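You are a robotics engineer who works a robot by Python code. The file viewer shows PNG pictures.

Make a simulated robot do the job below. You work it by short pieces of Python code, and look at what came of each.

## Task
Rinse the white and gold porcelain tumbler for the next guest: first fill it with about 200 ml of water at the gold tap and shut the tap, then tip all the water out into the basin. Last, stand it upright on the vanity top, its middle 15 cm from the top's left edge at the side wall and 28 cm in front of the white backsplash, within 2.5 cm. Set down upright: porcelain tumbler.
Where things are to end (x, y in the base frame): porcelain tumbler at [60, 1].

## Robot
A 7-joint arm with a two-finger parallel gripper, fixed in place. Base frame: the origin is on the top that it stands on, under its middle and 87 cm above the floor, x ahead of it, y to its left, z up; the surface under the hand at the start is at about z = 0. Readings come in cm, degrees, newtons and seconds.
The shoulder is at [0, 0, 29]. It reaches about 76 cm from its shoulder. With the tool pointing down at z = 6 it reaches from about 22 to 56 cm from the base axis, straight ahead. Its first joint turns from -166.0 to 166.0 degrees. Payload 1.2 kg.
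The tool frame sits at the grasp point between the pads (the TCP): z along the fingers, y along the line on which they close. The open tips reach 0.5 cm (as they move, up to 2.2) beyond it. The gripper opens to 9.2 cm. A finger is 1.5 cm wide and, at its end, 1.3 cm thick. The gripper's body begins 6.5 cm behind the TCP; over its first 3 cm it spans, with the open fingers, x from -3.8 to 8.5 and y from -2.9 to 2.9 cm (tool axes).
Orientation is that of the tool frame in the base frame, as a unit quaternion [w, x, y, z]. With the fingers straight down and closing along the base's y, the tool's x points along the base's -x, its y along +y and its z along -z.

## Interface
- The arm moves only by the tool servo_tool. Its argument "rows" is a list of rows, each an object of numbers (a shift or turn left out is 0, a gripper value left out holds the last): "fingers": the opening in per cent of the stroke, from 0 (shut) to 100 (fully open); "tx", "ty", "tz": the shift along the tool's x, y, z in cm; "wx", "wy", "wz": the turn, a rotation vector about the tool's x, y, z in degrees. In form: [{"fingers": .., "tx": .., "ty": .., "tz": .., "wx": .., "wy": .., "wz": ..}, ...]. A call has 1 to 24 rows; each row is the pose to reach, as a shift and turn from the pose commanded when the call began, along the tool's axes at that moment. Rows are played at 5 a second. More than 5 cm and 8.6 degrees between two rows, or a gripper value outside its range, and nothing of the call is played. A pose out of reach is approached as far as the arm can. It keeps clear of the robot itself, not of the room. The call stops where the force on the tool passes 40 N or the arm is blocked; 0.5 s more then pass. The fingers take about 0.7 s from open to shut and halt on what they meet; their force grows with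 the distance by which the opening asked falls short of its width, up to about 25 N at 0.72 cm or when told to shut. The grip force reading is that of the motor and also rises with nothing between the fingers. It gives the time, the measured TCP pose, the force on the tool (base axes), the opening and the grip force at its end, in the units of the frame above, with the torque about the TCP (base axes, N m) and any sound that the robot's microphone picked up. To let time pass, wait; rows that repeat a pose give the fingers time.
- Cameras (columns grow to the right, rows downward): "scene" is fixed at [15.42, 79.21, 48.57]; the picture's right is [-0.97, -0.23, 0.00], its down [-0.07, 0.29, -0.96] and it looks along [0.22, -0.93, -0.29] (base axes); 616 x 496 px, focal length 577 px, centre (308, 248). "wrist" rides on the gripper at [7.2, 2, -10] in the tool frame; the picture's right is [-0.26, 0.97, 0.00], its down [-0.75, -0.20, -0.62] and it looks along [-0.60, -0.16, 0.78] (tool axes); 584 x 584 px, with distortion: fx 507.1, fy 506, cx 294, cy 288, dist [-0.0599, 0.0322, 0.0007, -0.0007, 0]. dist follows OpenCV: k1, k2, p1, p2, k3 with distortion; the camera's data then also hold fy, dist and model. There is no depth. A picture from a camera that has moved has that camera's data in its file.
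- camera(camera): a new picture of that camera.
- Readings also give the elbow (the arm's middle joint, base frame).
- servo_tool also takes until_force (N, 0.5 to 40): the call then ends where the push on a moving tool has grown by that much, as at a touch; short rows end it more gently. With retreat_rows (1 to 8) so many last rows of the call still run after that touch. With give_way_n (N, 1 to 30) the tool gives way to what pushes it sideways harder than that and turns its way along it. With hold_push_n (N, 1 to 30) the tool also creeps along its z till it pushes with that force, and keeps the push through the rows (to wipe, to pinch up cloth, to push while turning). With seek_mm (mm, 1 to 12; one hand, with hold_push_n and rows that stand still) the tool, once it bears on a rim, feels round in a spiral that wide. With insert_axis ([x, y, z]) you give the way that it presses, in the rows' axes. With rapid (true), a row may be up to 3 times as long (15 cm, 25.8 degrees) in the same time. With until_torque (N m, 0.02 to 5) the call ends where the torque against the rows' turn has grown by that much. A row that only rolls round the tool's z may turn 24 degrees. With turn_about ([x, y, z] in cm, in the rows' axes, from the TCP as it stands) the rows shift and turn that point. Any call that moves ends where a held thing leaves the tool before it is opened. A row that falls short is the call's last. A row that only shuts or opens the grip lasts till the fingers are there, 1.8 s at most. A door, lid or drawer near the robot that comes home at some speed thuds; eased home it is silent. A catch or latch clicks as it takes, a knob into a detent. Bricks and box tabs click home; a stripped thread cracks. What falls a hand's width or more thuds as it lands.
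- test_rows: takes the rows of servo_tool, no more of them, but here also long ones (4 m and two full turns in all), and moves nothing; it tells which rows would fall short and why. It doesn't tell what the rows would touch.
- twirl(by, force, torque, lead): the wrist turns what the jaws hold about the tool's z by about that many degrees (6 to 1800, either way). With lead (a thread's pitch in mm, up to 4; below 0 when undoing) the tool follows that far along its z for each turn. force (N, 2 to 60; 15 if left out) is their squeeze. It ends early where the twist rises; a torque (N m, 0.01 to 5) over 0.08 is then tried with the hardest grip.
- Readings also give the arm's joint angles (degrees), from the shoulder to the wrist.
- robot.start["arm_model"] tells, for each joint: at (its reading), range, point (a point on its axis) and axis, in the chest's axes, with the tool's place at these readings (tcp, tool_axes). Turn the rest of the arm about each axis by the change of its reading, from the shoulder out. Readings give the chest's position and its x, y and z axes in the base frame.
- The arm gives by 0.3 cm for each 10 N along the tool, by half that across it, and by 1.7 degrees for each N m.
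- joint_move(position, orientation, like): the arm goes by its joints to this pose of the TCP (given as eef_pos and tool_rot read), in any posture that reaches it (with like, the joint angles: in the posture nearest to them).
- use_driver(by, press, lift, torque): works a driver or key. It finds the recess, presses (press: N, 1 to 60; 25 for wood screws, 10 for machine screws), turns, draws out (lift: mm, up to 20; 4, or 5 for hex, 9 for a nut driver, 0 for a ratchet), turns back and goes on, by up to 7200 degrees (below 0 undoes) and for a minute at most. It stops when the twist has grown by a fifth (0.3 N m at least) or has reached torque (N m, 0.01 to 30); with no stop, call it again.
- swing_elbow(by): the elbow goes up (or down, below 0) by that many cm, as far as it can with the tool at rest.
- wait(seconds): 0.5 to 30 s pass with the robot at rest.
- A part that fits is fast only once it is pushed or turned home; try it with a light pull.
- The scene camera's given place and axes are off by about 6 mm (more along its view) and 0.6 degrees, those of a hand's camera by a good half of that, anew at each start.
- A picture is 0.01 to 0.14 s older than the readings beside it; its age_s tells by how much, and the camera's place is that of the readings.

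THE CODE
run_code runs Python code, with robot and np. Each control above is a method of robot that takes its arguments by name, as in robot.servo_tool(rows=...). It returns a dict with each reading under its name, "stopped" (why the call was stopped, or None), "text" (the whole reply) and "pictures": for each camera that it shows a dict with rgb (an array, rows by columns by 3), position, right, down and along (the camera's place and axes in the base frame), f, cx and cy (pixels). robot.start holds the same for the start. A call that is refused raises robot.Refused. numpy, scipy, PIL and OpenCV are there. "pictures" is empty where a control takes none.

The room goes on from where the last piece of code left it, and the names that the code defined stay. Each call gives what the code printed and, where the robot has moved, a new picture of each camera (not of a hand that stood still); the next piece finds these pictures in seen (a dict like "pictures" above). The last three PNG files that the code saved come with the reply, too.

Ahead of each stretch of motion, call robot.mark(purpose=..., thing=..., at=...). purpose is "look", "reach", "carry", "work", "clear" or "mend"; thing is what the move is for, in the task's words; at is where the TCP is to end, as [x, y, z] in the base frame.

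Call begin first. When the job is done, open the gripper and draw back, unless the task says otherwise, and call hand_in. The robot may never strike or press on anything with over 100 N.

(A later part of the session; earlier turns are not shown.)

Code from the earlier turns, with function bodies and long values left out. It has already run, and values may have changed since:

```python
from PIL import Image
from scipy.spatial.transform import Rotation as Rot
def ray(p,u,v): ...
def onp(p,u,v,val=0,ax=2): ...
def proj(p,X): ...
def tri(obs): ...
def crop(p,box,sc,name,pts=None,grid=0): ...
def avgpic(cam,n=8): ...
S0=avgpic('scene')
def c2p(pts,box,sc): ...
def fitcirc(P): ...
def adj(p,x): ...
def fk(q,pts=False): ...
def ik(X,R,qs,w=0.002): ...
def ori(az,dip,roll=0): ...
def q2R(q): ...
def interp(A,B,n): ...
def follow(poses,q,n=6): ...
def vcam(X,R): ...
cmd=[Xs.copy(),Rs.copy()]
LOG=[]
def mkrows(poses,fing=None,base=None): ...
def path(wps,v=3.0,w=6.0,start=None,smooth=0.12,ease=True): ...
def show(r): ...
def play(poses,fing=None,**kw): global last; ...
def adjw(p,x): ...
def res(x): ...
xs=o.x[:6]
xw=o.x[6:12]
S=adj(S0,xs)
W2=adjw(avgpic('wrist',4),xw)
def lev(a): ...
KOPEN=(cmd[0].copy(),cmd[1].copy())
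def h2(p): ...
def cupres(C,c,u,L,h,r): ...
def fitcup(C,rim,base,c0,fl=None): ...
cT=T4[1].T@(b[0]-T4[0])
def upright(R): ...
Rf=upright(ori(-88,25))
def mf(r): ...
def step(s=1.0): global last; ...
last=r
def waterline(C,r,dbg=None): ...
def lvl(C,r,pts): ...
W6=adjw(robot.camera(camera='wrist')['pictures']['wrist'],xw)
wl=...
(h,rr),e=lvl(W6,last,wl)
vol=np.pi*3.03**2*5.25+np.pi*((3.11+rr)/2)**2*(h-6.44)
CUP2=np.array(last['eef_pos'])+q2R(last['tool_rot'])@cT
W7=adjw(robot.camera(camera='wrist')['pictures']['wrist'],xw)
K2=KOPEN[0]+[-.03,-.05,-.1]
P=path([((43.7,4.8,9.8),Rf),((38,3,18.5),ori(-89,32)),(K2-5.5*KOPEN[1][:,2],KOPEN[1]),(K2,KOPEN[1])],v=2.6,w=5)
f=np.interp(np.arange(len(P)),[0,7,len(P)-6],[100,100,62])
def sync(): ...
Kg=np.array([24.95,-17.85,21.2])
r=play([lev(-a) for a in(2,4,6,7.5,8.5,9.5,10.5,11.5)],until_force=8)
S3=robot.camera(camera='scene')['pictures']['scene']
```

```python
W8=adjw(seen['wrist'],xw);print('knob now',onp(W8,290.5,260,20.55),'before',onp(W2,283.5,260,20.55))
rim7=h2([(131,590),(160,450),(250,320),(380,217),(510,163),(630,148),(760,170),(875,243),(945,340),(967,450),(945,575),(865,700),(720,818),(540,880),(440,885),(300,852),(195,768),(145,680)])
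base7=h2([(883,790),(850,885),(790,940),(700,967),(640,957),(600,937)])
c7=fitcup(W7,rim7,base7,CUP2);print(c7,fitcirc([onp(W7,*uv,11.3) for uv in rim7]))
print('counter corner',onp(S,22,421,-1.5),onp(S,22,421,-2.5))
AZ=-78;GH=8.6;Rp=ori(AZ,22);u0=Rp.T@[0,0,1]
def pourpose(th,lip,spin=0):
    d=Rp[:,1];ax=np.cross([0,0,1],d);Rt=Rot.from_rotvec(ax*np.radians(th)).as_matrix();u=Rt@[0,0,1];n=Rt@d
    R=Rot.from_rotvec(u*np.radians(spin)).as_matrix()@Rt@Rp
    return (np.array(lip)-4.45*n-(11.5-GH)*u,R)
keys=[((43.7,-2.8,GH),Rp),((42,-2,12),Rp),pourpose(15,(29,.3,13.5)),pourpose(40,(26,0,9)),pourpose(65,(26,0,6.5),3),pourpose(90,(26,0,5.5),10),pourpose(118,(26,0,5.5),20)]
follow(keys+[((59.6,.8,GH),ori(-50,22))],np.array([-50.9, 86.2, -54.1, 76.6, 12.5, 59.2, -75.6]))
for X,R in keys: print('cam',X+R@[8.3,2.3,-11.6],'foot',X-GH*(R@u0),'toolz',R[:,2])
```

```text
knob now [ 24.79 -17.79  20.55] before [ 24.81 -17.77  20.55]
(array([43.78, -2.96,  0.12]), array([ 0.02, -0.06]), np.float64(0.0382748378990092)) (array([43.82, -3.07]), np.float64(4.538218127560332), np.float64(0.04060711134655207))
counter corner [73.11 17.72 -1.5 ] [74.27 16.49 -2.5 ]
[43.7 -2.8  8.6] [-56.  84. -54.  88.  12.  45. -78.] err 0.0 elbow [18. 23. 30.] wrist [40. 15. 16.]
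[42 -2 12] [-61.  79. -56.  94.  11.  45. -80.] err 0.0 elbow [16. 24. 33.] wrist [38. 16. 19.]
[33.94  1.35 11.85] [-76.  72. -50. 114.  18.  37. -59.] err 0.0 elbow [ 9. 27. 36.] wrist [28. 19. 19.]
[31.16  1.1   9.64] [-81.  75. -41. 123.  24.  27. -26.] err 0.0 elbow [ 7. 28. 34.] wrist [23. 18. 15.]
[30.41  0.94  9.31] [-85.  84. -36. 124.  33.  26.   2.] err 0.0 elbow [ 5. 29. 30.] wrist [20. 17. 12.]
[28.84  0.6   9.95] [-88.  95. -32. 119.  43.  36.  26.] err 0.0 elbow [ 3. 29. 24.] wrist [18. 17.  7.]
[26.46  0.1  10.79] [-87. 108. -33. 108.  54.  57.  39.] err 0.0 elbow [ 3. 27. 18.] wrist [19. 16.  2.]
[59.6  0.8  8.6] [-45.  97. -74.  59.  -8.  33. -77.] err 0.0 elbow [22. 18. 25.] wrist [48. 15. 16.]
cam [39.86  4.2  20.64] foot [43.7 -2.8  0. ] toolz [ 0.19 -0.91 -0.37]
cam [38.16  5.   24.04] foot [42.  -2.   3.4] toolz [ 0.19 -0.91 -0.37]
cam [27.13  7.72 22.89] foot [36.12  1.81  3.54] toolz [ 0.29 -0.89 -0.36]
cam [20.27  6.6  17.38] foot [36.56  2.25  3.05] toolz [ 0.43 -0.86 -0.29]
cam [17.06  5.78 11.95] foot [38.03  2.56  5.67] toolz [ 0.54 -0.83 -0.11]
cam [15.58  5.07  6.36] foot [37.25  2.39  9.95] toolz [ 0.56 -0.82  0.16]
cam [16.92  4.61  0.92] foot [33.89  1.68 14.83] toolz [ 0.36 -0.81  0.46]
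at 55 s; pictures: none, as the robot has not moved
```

```python
keys=[((43.8,-3,GH),Rp),((42,-2,12),Rp),pourpose(15,(29,.3,13.5)),pourpose(40,(26,0,9),-2),pourpose(65,(26,0,6.5),-6),pourpose(90,(26,0,5.5),-12),pourpose(118,(26,0,5.5),-22)]
follow(keys+[((59.6,.8,GH),ori(-50,22))],np.array([-50.9, 86.2, -54.1, 76.6, 12.5, 59.2, -75.6]))
for X,R in keys: print('cam',X+R@[8.3,2.3,-11.6],'foot',X-GH*(R@u0),'toolz',R[:,2])
robot.mark(purpose='clear',thing='gold tap',at=cmd[0].tolist())
r=play([tuple(cmd)],55);sync()
C2=np.array([43.82,-3.08,GH]);back=-np.array([np.cos(np.radians(AZ)),np.sin(np.radians(AZ)),0])
P=path([(cmd[0]-5*cmd[1][:,2],cmd[1]),((36,3.5,18.5),ori(-82,28)),(C2+8*back+[0,0,1.2],Rp),(C2,Rp)],v=2.6,w=5)
print(len(P),robot.test_rows(rows=mkrows(P))['text'])
robot.mark(purpose='reach',thing='porcelain tumbler',at=C2.tolist())
r=play(P,np.clip(np.linspace(55,150,len(P)),0,100))
```

```text
[43.8 -3.   8.6] [-56.  84. -54.  87.  11.  45. -78.] err 0.0 elbow [18. 23. 30.] wrist [40. 15. 16.]
[42 -2 12] [-61.  79. -56.  94.  11.  45. -80.] err 0.0 elbow [16. 24. 33.] wrist [38. 16. 19.]
[33.94  1.35 11.85] [-76.  72. -50. 114.  18.  37. -59.] err 0.0 elbow [ 9. 27. 36.] wrist [28. 19. 19.]
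[31.16  1.1   9.64] [-80.  74. -42. 122.  24.  28. -27.] err 0.0 elbow [ 7. 28. 35.] wrist [23. 18. 16.]
[30.41  0.94  9.31] [-82.  77. -38. 125.  29.  24.   2.] err 0.0 elbow [ 6. 28. 33.] wrist [21. 17. 14.]
[28.84  0.6   9.95] [-84.  77. -34. 131.  33.  20.  32.] err 0.0 elbow [ 5. 29. 33.] wrist [18. 16. 14.]
[26.46  0.1  10.79] [-90.  80. -28. 139.  37.  15.  71.] err 0.0 elbow [ 1. 29. 32.] wrist [13. 15. 13.]
[59.6  0.8  8.6] [-45.  96. -71.  59.  -4.  33. -81.] err 0.0 elbow [23. 18. 25.] wrist [48. 15. 16.]
cam [39.96  4.   20.64] foot [43.8 -3.   0. ] toolz [ 0.19 -0.91 -0.37]
cam [38.16  5.   24.04] foot [42.  -2.   3.4] toolz [ 0.19 -0.91 -0.37]
cam [27.13  7.72 22.89] foot [36.12  1.81  3.54] toolz [ 0.29 -0.89 -0.36]
cam [20.46  6.72 17.56] foot [36.56  2.25  3.05] toolz [ 0.4  -0.86 -0.31]
cam [17.49  6.21 13.05] foot [38.03  2.56  5.67] toolz [ 0.48 -0.84 -0.25]
cam [15.4   5.88  9.29] foot [37.25  2.39  9.95] toolz [ 0.55 -0.81 -0.19]
cam [14.07  5.59  5.78] foot [33.89  1.68 14.83] toolz [ 0.66 -0.74 -0.13]
t 56.2 pos [24.91, -16.99, 20.85] F [-0.6, 0.0, -0.3] T [0.0, -0.01, -0.02] w 5.03 g 0.0 q [-59.9, 45.3, -73.5, 139.4, 10.9, 18.0, -98.9] stop None ['mean force: [-0.15, 0.02, 0.5]']
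dev [-0.04 -0.16  0.37] [-0.07 -0.14  0.25]
20 every row is in reach
t 60.8 pos [43.8, -3.05, 8.28] F [-0.7, 0.4, -0.1] T [0.03, -0.03, 0.01] w 9.22 g 0.0 q [-54.5, 83.2, -51.5, 86.8, 15.3, 44.8, -80.1] stop None []
dev [-0.02  0.03 -0.32] [ 0.34  0.3  -0.14]
at 61 s; pictures: scene, wrist
```

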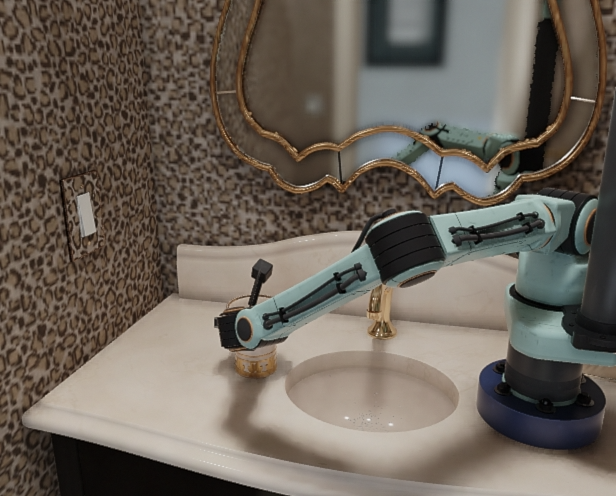

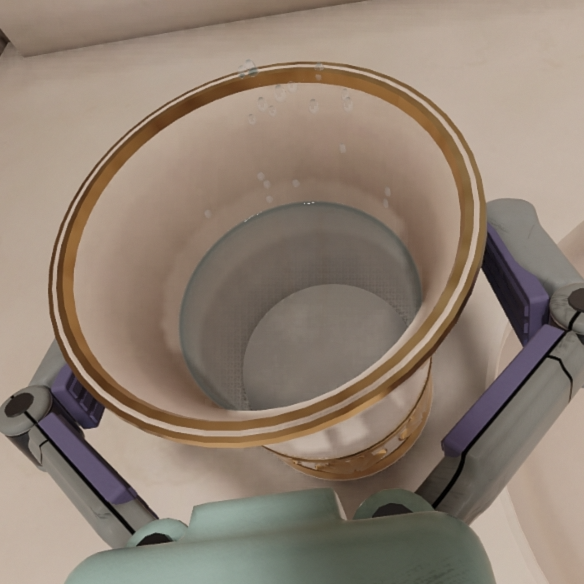

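```python
sync()
robot.mark(purpose='reach',thing='porcelain tumbler',at=C2.tolist())
r=play([(C2,Rp)]*4,[90,75,60,60])
if 7.2<r['width']<8.2 and r['grip_force']>18:
    robot.mark(purpose='carry',thing='porcelain tumbler',at=[32,0.8,11.5])
    r=play(path([((43.3,-2.8,11.5),Rp),((32,0.8,11.5),Rp)],v=2.0))
    W9=adjw(robot.camera(camera='wrist')['pictures']['wrist'],xw);crop(W9,(0,0,584,584),2,'a.png',grid=50)
```

```text
t 62.3 pos [43.85, -3.09, 8.67] F [-0.4, -0.6, -0.6] T [-0.02, 0.0, 0.01] w 7.64 g 24.9 q [-54.6, 83.2, -51.9, 87.0, 15.5, 44.8, -80.3] stop None ['mean force: [-0.06, -0.1, 0.01]']
dev [ 0.03 -0.01  0.07] [-0.15  0.05 -0.  ]
t 65.5 pos [32.07, 0.65, 11.7] F [0.8, -0.2, -4.5] T [-0.03, 0.01, 0.01] w 7.64 g 24.9 q [-75.0, 70.9, -48.7, 114.7, 16.8, 41.7, -72.3] stop None []
dev [ 0.07 -0.15  0.2 ] [-0.15  0.05 -0.  ]
at 66 s; pictures: scene, wrist, a.png
```

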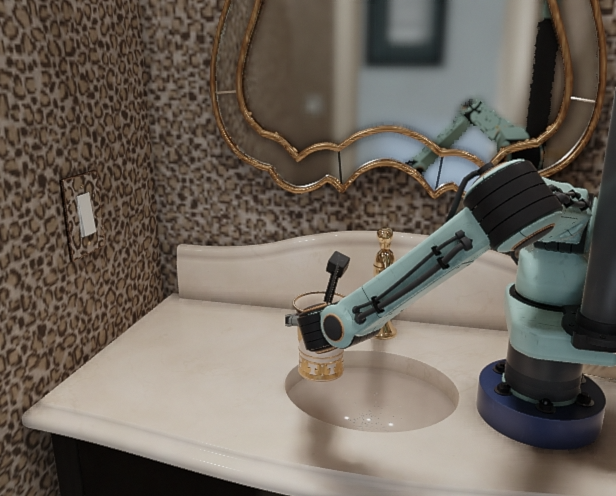

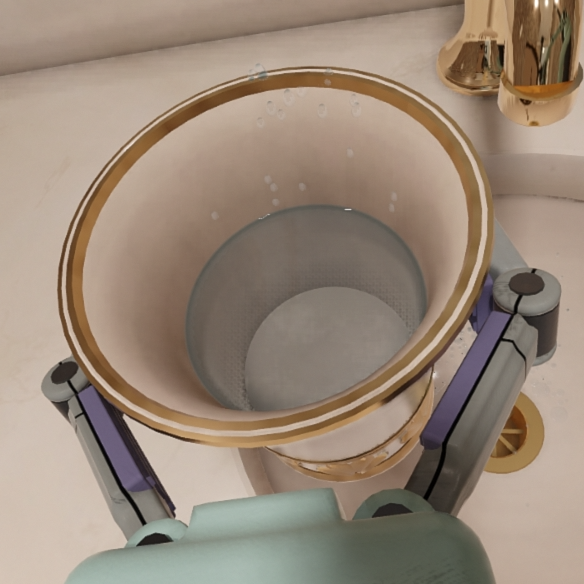

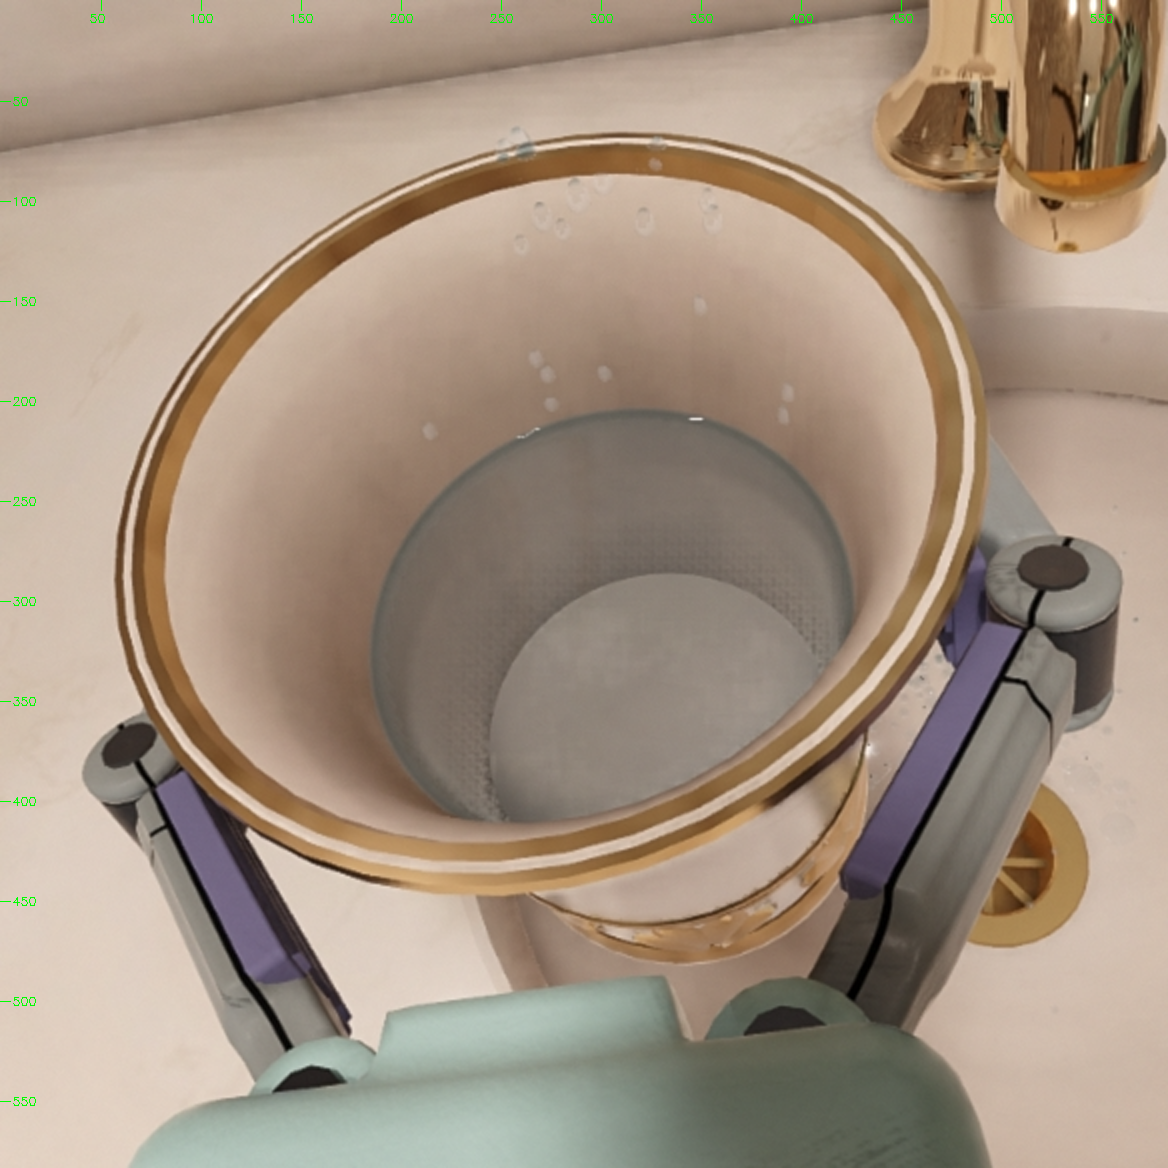

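```python
from scipy.interpolate import PchipInterpolator as PC
lip0=cmd[0]+4.45*Rp[:,1]+[0,0,11.5-GH]
TH=[0,40,65,90,118]
lipf=PC(TH,np.array([lip0,(26.2,.2,9.2),(26,.3,6.5),(26.3,.3,5.5),(27,.5,5.7)]));spf=PC(TH,[0,-2,-6,-12,-22])
pp=lambda t:pourpose(t,lipf(t),float(spf(t)))
th1=[2,7,14,21,28,34,39,43]+list(np.linspace(46,83,16));th2=[86,90,95,101,107,112,116,118]
print(robot.test_rows(rows=mkrows([pp(t) for t in np.linspace(5,118,24)]))['text'])
robot.mark(purpose='work',thing='porcelain tumbler',at=pp(118)[0].tolist())
r=play([pp(t) for t in th1])
pa=robot.camera(camera='wrist')['pictures']['wrist']
if not r['stopped']:
    r=play([pp(t) for t in th2])
    r=robot.wait(seconds=1.5);last=r;show(r)
Image.fromarray(pa['rgb']).save('a.png')
```

```text
every row is in reach
t 70.8 pos [29.34, 1.05, 9.54] F [0.1, -1.2, -2.6] T [-0.08, 0.11, 0.0] w 7.64 g 24.0 q [-76.1, 72.8, -25.9, 128.1, 43.6, 20.7, 20.9] stop None []
dev [-0.19  0.04 -0.13] [-0.18  0.02  0.18]
t 73.0 pos [27.43, 0.53, 11.13] F [0.0, 0.3, -2.5] T [-0.02, 0.08, -0.02] w 7.64 g 24.5 q [-75.2, 73.4, -15.5, 137.1, 56.2, 13.9, 66.6] stop None []
dev [-0.03 -0.07  0.14] [-0.07  0.    0.05]
t 74.6 pos [27.39, 0.51, 11.12] F [0.3, -0.3, -2.0] T [-0.02, 0.06, 0.01] w 7.64 g 24.6 q [-75.2, 73.3, -15.5, 137.2, 56.2, 13.9, 66.5] stop None ['mean force: [-0.02, -0.13, -2.14]']
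at 75 s; pictures: scene, wrist, a.png
```

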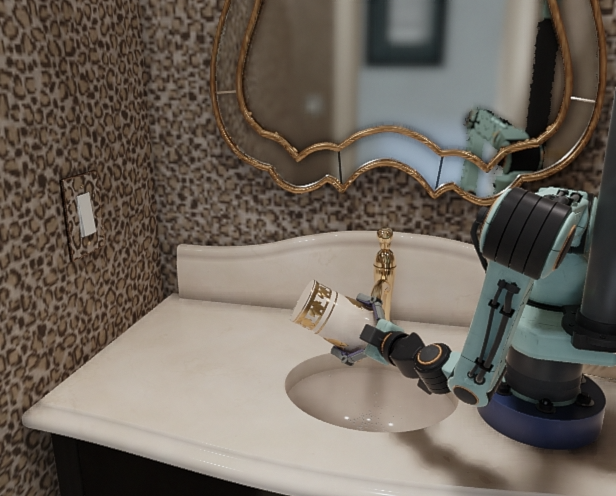

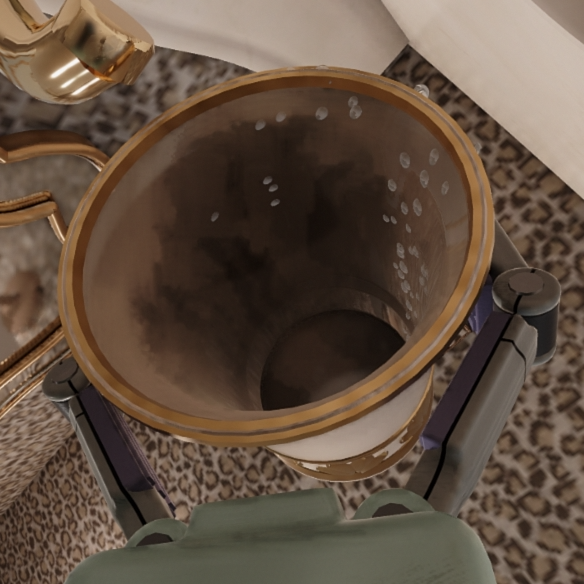

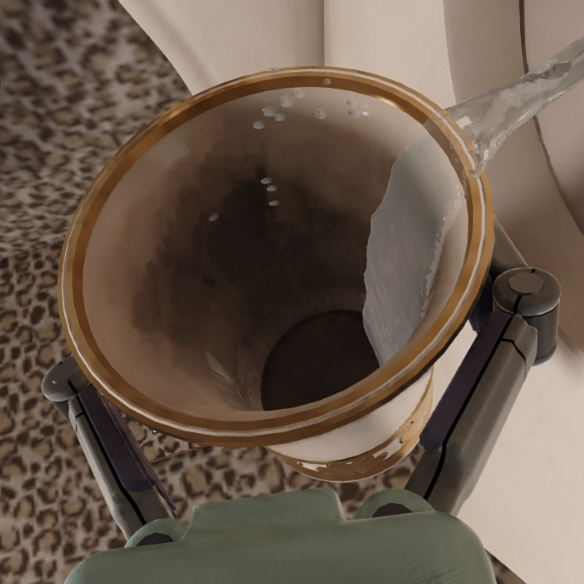

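```python
rim9=h2([(115,570),(145,430),(240,300),(370,200),(490,151),(630,132),(770,155),(890,230),(962,330),(988,445),(962,585),(870,725),(720,835),(540,893),(440,893),(300,858),(185,770),(130,670)])
base9=h2([(870,780),(840,875),(785,935),(690,964),(630,955),(590,935)])
rr=[x for x in LOG if abs(x['time_s']-65.5)<.2][0];X9=np.array(rr['eef_pos']);R9=q2R(rr['tool_rot'])
c9=fitcup(W9,rim9,base9,[32,.7,3]);print(c9)
ub=np.r_[np.radians(c9[1]),1];ub/=np.linalg.norm(ub);cT=R9.T@(c9[0]-X9);uT=R9.T@ub
Re=upright(ori(-62,22));GOAL=np.array([59.6,0.8,0]);Xe=GOAL-Re@cT;print(Xe)
sync()
P=path([(np.array([30,1,11.5]),pp(70)[1]),((36,1,13),pp(25)[1]),((46,1,13),upright(ori(-72,22))),(Xe+[-1.5,0,3],Re),(Xe+[0,0,.9],Re)],v=3,w=7.5)
print(len(P),robot.test_rows(rows=mkrows(P[1::2]))['text'])
robot.mark(purpose='carry',thing='porcelain tumbler',at=Xe.tolist())
if len(P)>24:
    P=path([(np.array([30,1,11.5]),pp(75)[1]),((40,1,13),pp(30)[1]),((51,1,13),upright(ori(-70,22))),(Xe+[-1.5,0,3],Re),(Xe+[0,0,.9],Re)],v=3.2,w=7.8);print(len(P))
r=play(P)
if not r['stopped']:
    sync();r=play([(Xe+[0,0,z],Re) for z in(.6,.4,.25,.1,0,-.1,-.2,-.3,-.4)],until_force=3)
```

```text
(array([31.88,  0.79,  3.22]), array([-0.35, -0.02]), np.float64(0.03240252027821583))
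[59.88  0.73  8.48]
24 every row is in reach
t 80.1 pos [59.88, 0.88, 9.35] F [0.6, 0.5, -2.5] T [-0.01, -0.03, 0.01] w 7.64 g 24.0 q [-30.4, 98.3, -57.1, 26.4, 23.7, 60.7, -102.8] stop None []
dev [ 0.    0.15 -0.03] [-0.35 -0.26  0.  ]
t 82.1 pos [60.01, 0.59, 8.55] F [0.5, 0.1, -0.3] T [-0.02, 0.06, 0.01] w 7.64 g 24.3 q [-29.3, 99.4, -57.5, 24.4, 22.7, 61.3, -101.7] stop stopped in row 8: the force on the tool changed by as much as was asked; the commanded pose now lies on the row's line, as far along as the tool got ["stopped in row 8: the force on the tool changed by as much as was asked; the commanded pose now lies on the row's line, as far along as the tool got"]
at 82 s; pictures: scene, wrist
```

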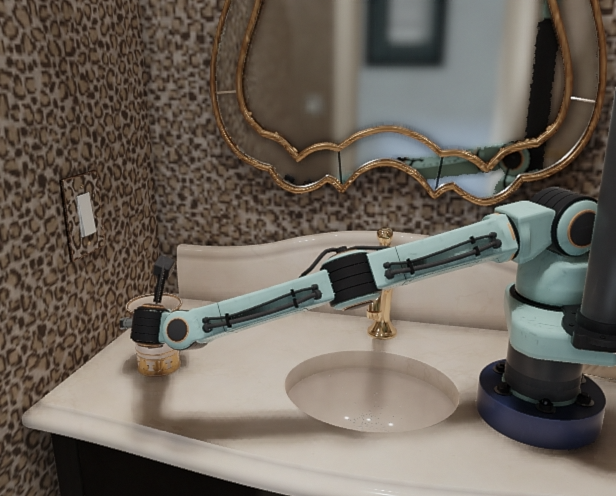

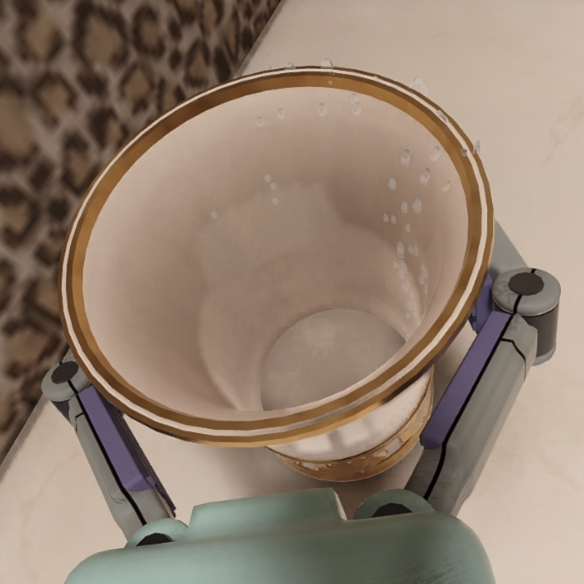

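```python
W10=adjw(seen['wrist'],xw)
print('cup',np.array(last['eef_pos'])+q2R(last['tool_rot'])@cT)
for z in(0,-1,-2): print(z,[onp(W10,*uv,z) for uv in[(283,0),(236,77),(40,425),(0,478)]])
crop(W10,(0,380,120,520),6,'a.png',grid=20);crop(W10,(200,0,320,100),7,'b.png',grid=20);crop(S0,(10,370,110,450),9,'c.png',grid=10)
```

```text
cup [59.75  0.63  0.07]
0 [array([ 72.51, -23.08,   0.  ]), array([ 72.49, -15.54,   0.  ]), array([71.94,  6.57,  0.  ]), array([72.4 ,  9.16,  0.  ])]
-1 [array([ 73.44, -24.58,  -1.  ]), array([ 73.42, -16.64,  -1.  ]), array([72.83,  6.63, -1.  ]), array([73.32,  9.36, -1.  ])]
-2 [array([ 74.36, -26.07,  -2.  ]), array([ 74.34, -17.73,  -2.  ]), array([73.73,  6.7 , -2.  ]), array([74.24,  9.56, -2.  ])]
at 82 s; pictures: a.png, b.png, c.png
```

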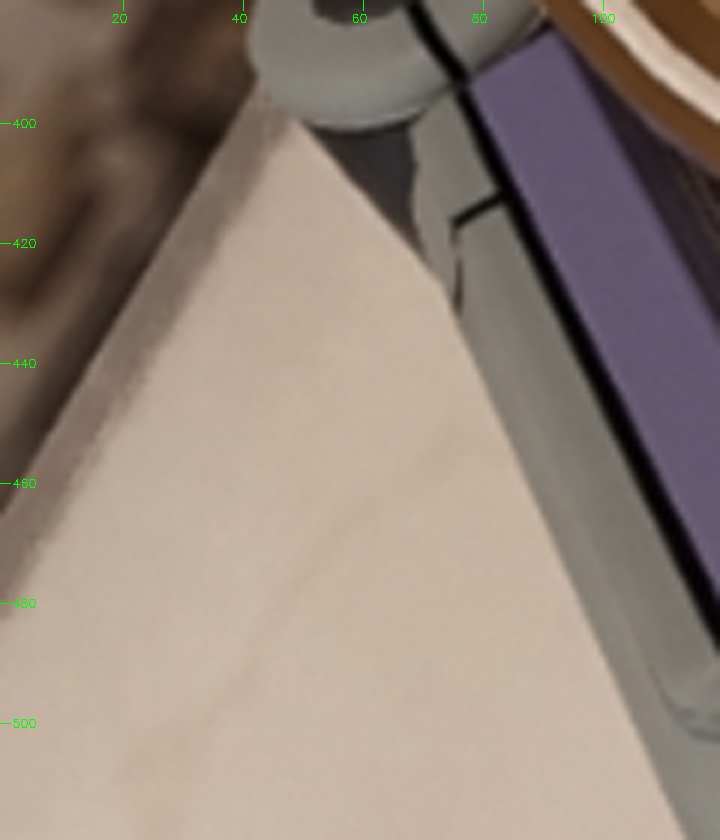

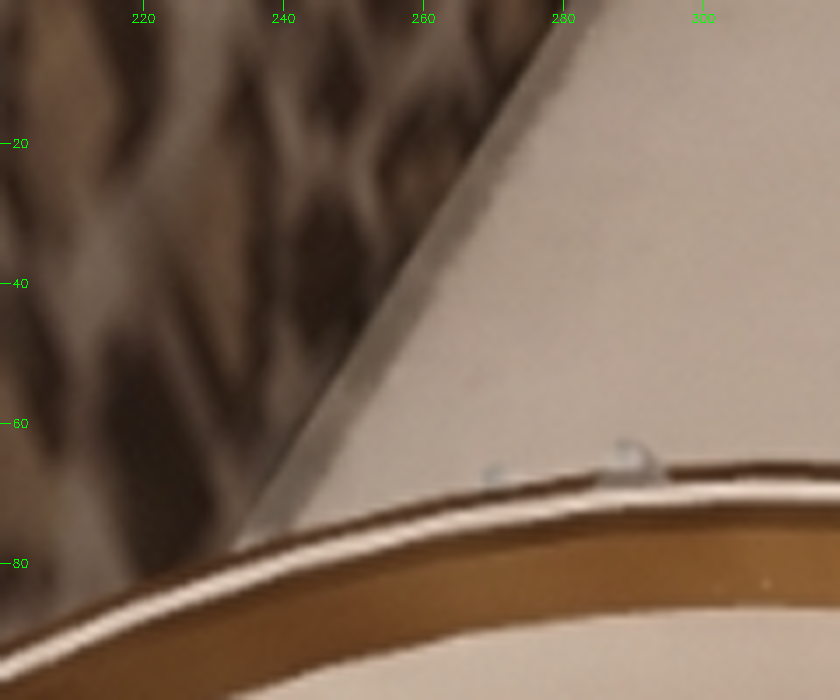

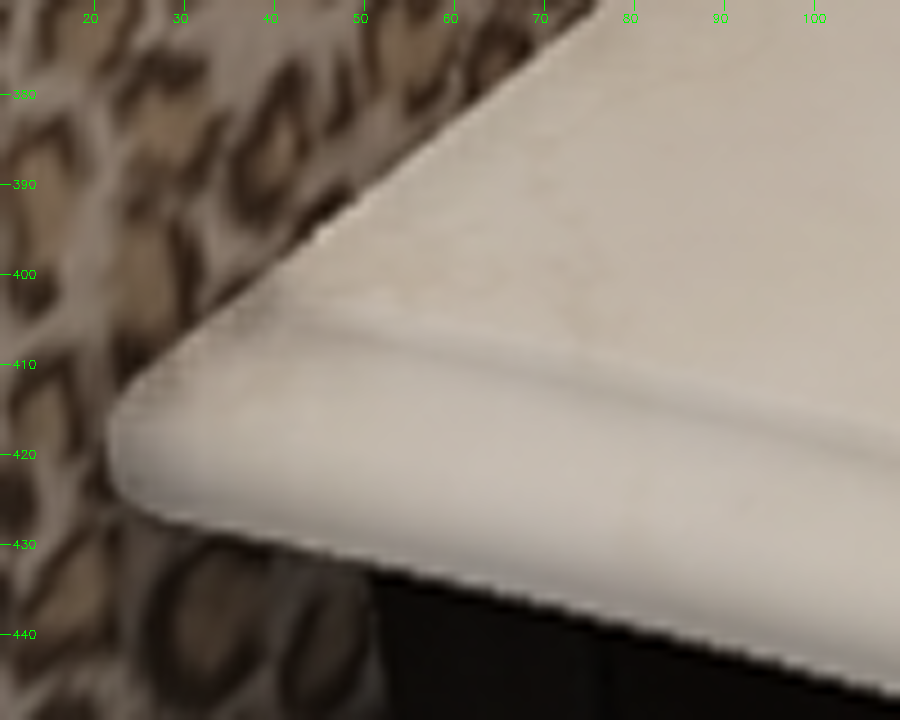

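```python
sync();bk=-cmd[1][:,2]*[1,1,0];bk/=np.linalg.norm(bk)
end=np.array([48,10,24.])
robot.mark(purpose='clear',thing='porcelain tumbler',at=end.tolist())
r=play([tuple(cmd)],100)
if r['width']>9:
    r=play(path([(cmd[0]+8*bk+[0,0,1.2],cmd[1]),(end,ori(-62,30))],v=2.6))
SF=adj(avgpic('scene',5),xs);t=np.linspace(0,6.28,40)
crop(SF,(100,210,480,450),3,'a.png',pts=proj(SF,np.r_[np.c_[59.75+3.48*np.cos(t),.63+3.48*np.sin(t),0*t],np.c_[59.75+4.48*np.cos(t),.63+4.48*np.sin(t),0*t+11.4]]))
crop(np.hstack([S0['rgb'][215:350,355:415],SF['rgb'][215:350,355:415]]),(0,0,120,135),7,'b.png')
```

```text
t 82.9 pos [59.91, 0.71, 8.5] F [0.5, -0.2, 0.5] T [-0.01, 0.01, -0.01] w 9.18 g 0.1 q [-29.3, 99.5, -57.5, 24.3, 22.7, 61.5, -101.6] stop None ['mean force: [0.02, -0.07, 0.03]']
dev [-0.1   0.12 -0.05] [0. 0. 0.]
t 85.9 pos [47.97, 10.04, 24.1] F [-0.8, 1.0, 0.3] T [0.01, 0.03, 0.03] w 9.18 g 0.1 q [-62.2, 61.4, -52.5, 76.5, 27.4, 54.2, -110.9] stop None []
dev [-0.03  0.04  0.1 ] [ 0.2  -0.07 -0.04]
at 86 s; pictures: scene, wrist, a.png, b.png
```

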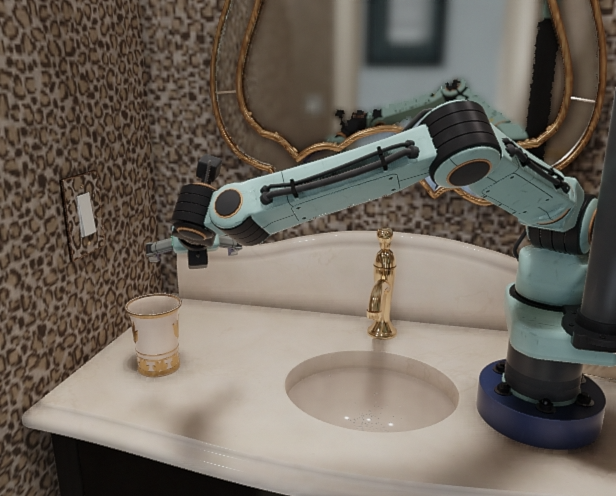

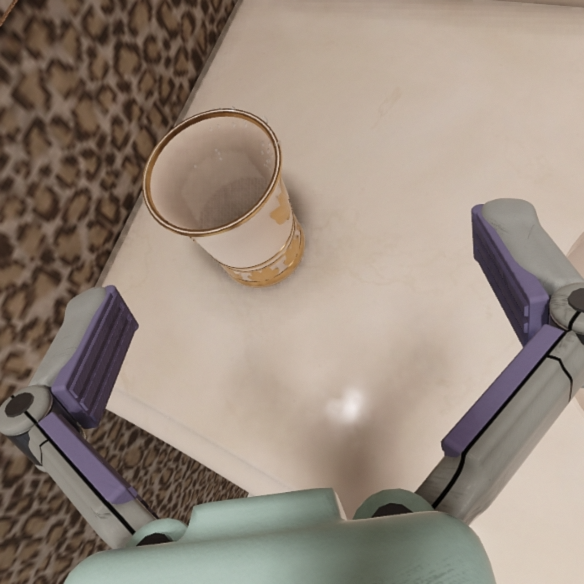

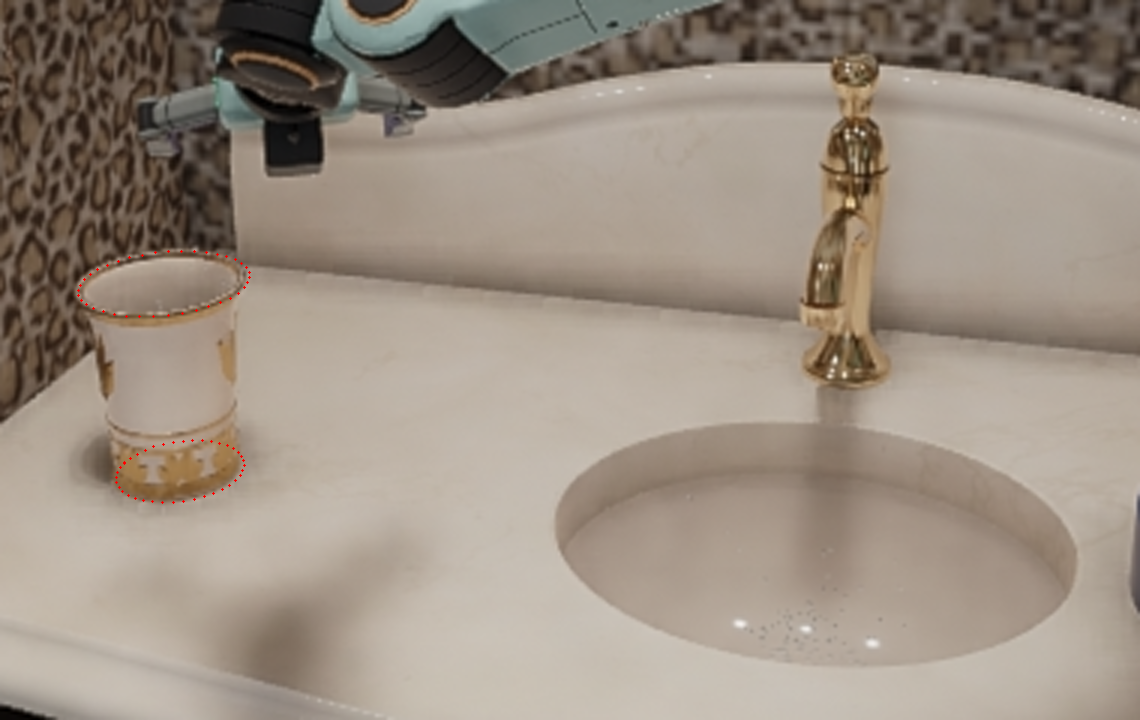

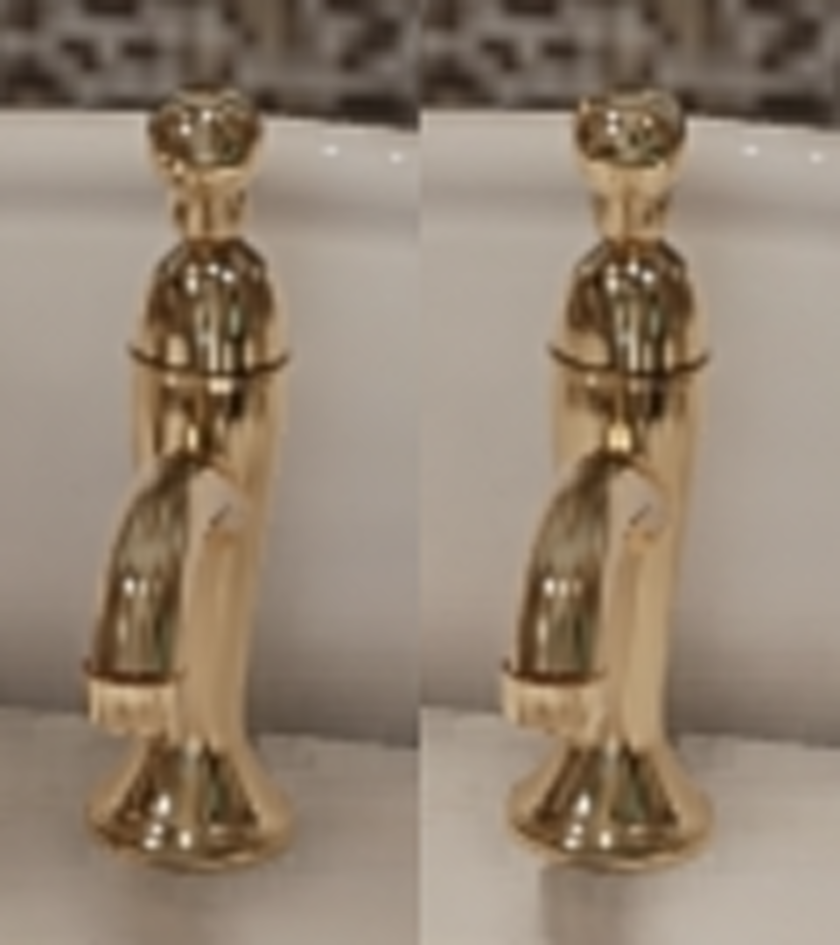

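Request:
hand_in()

```text
Handed in.
```

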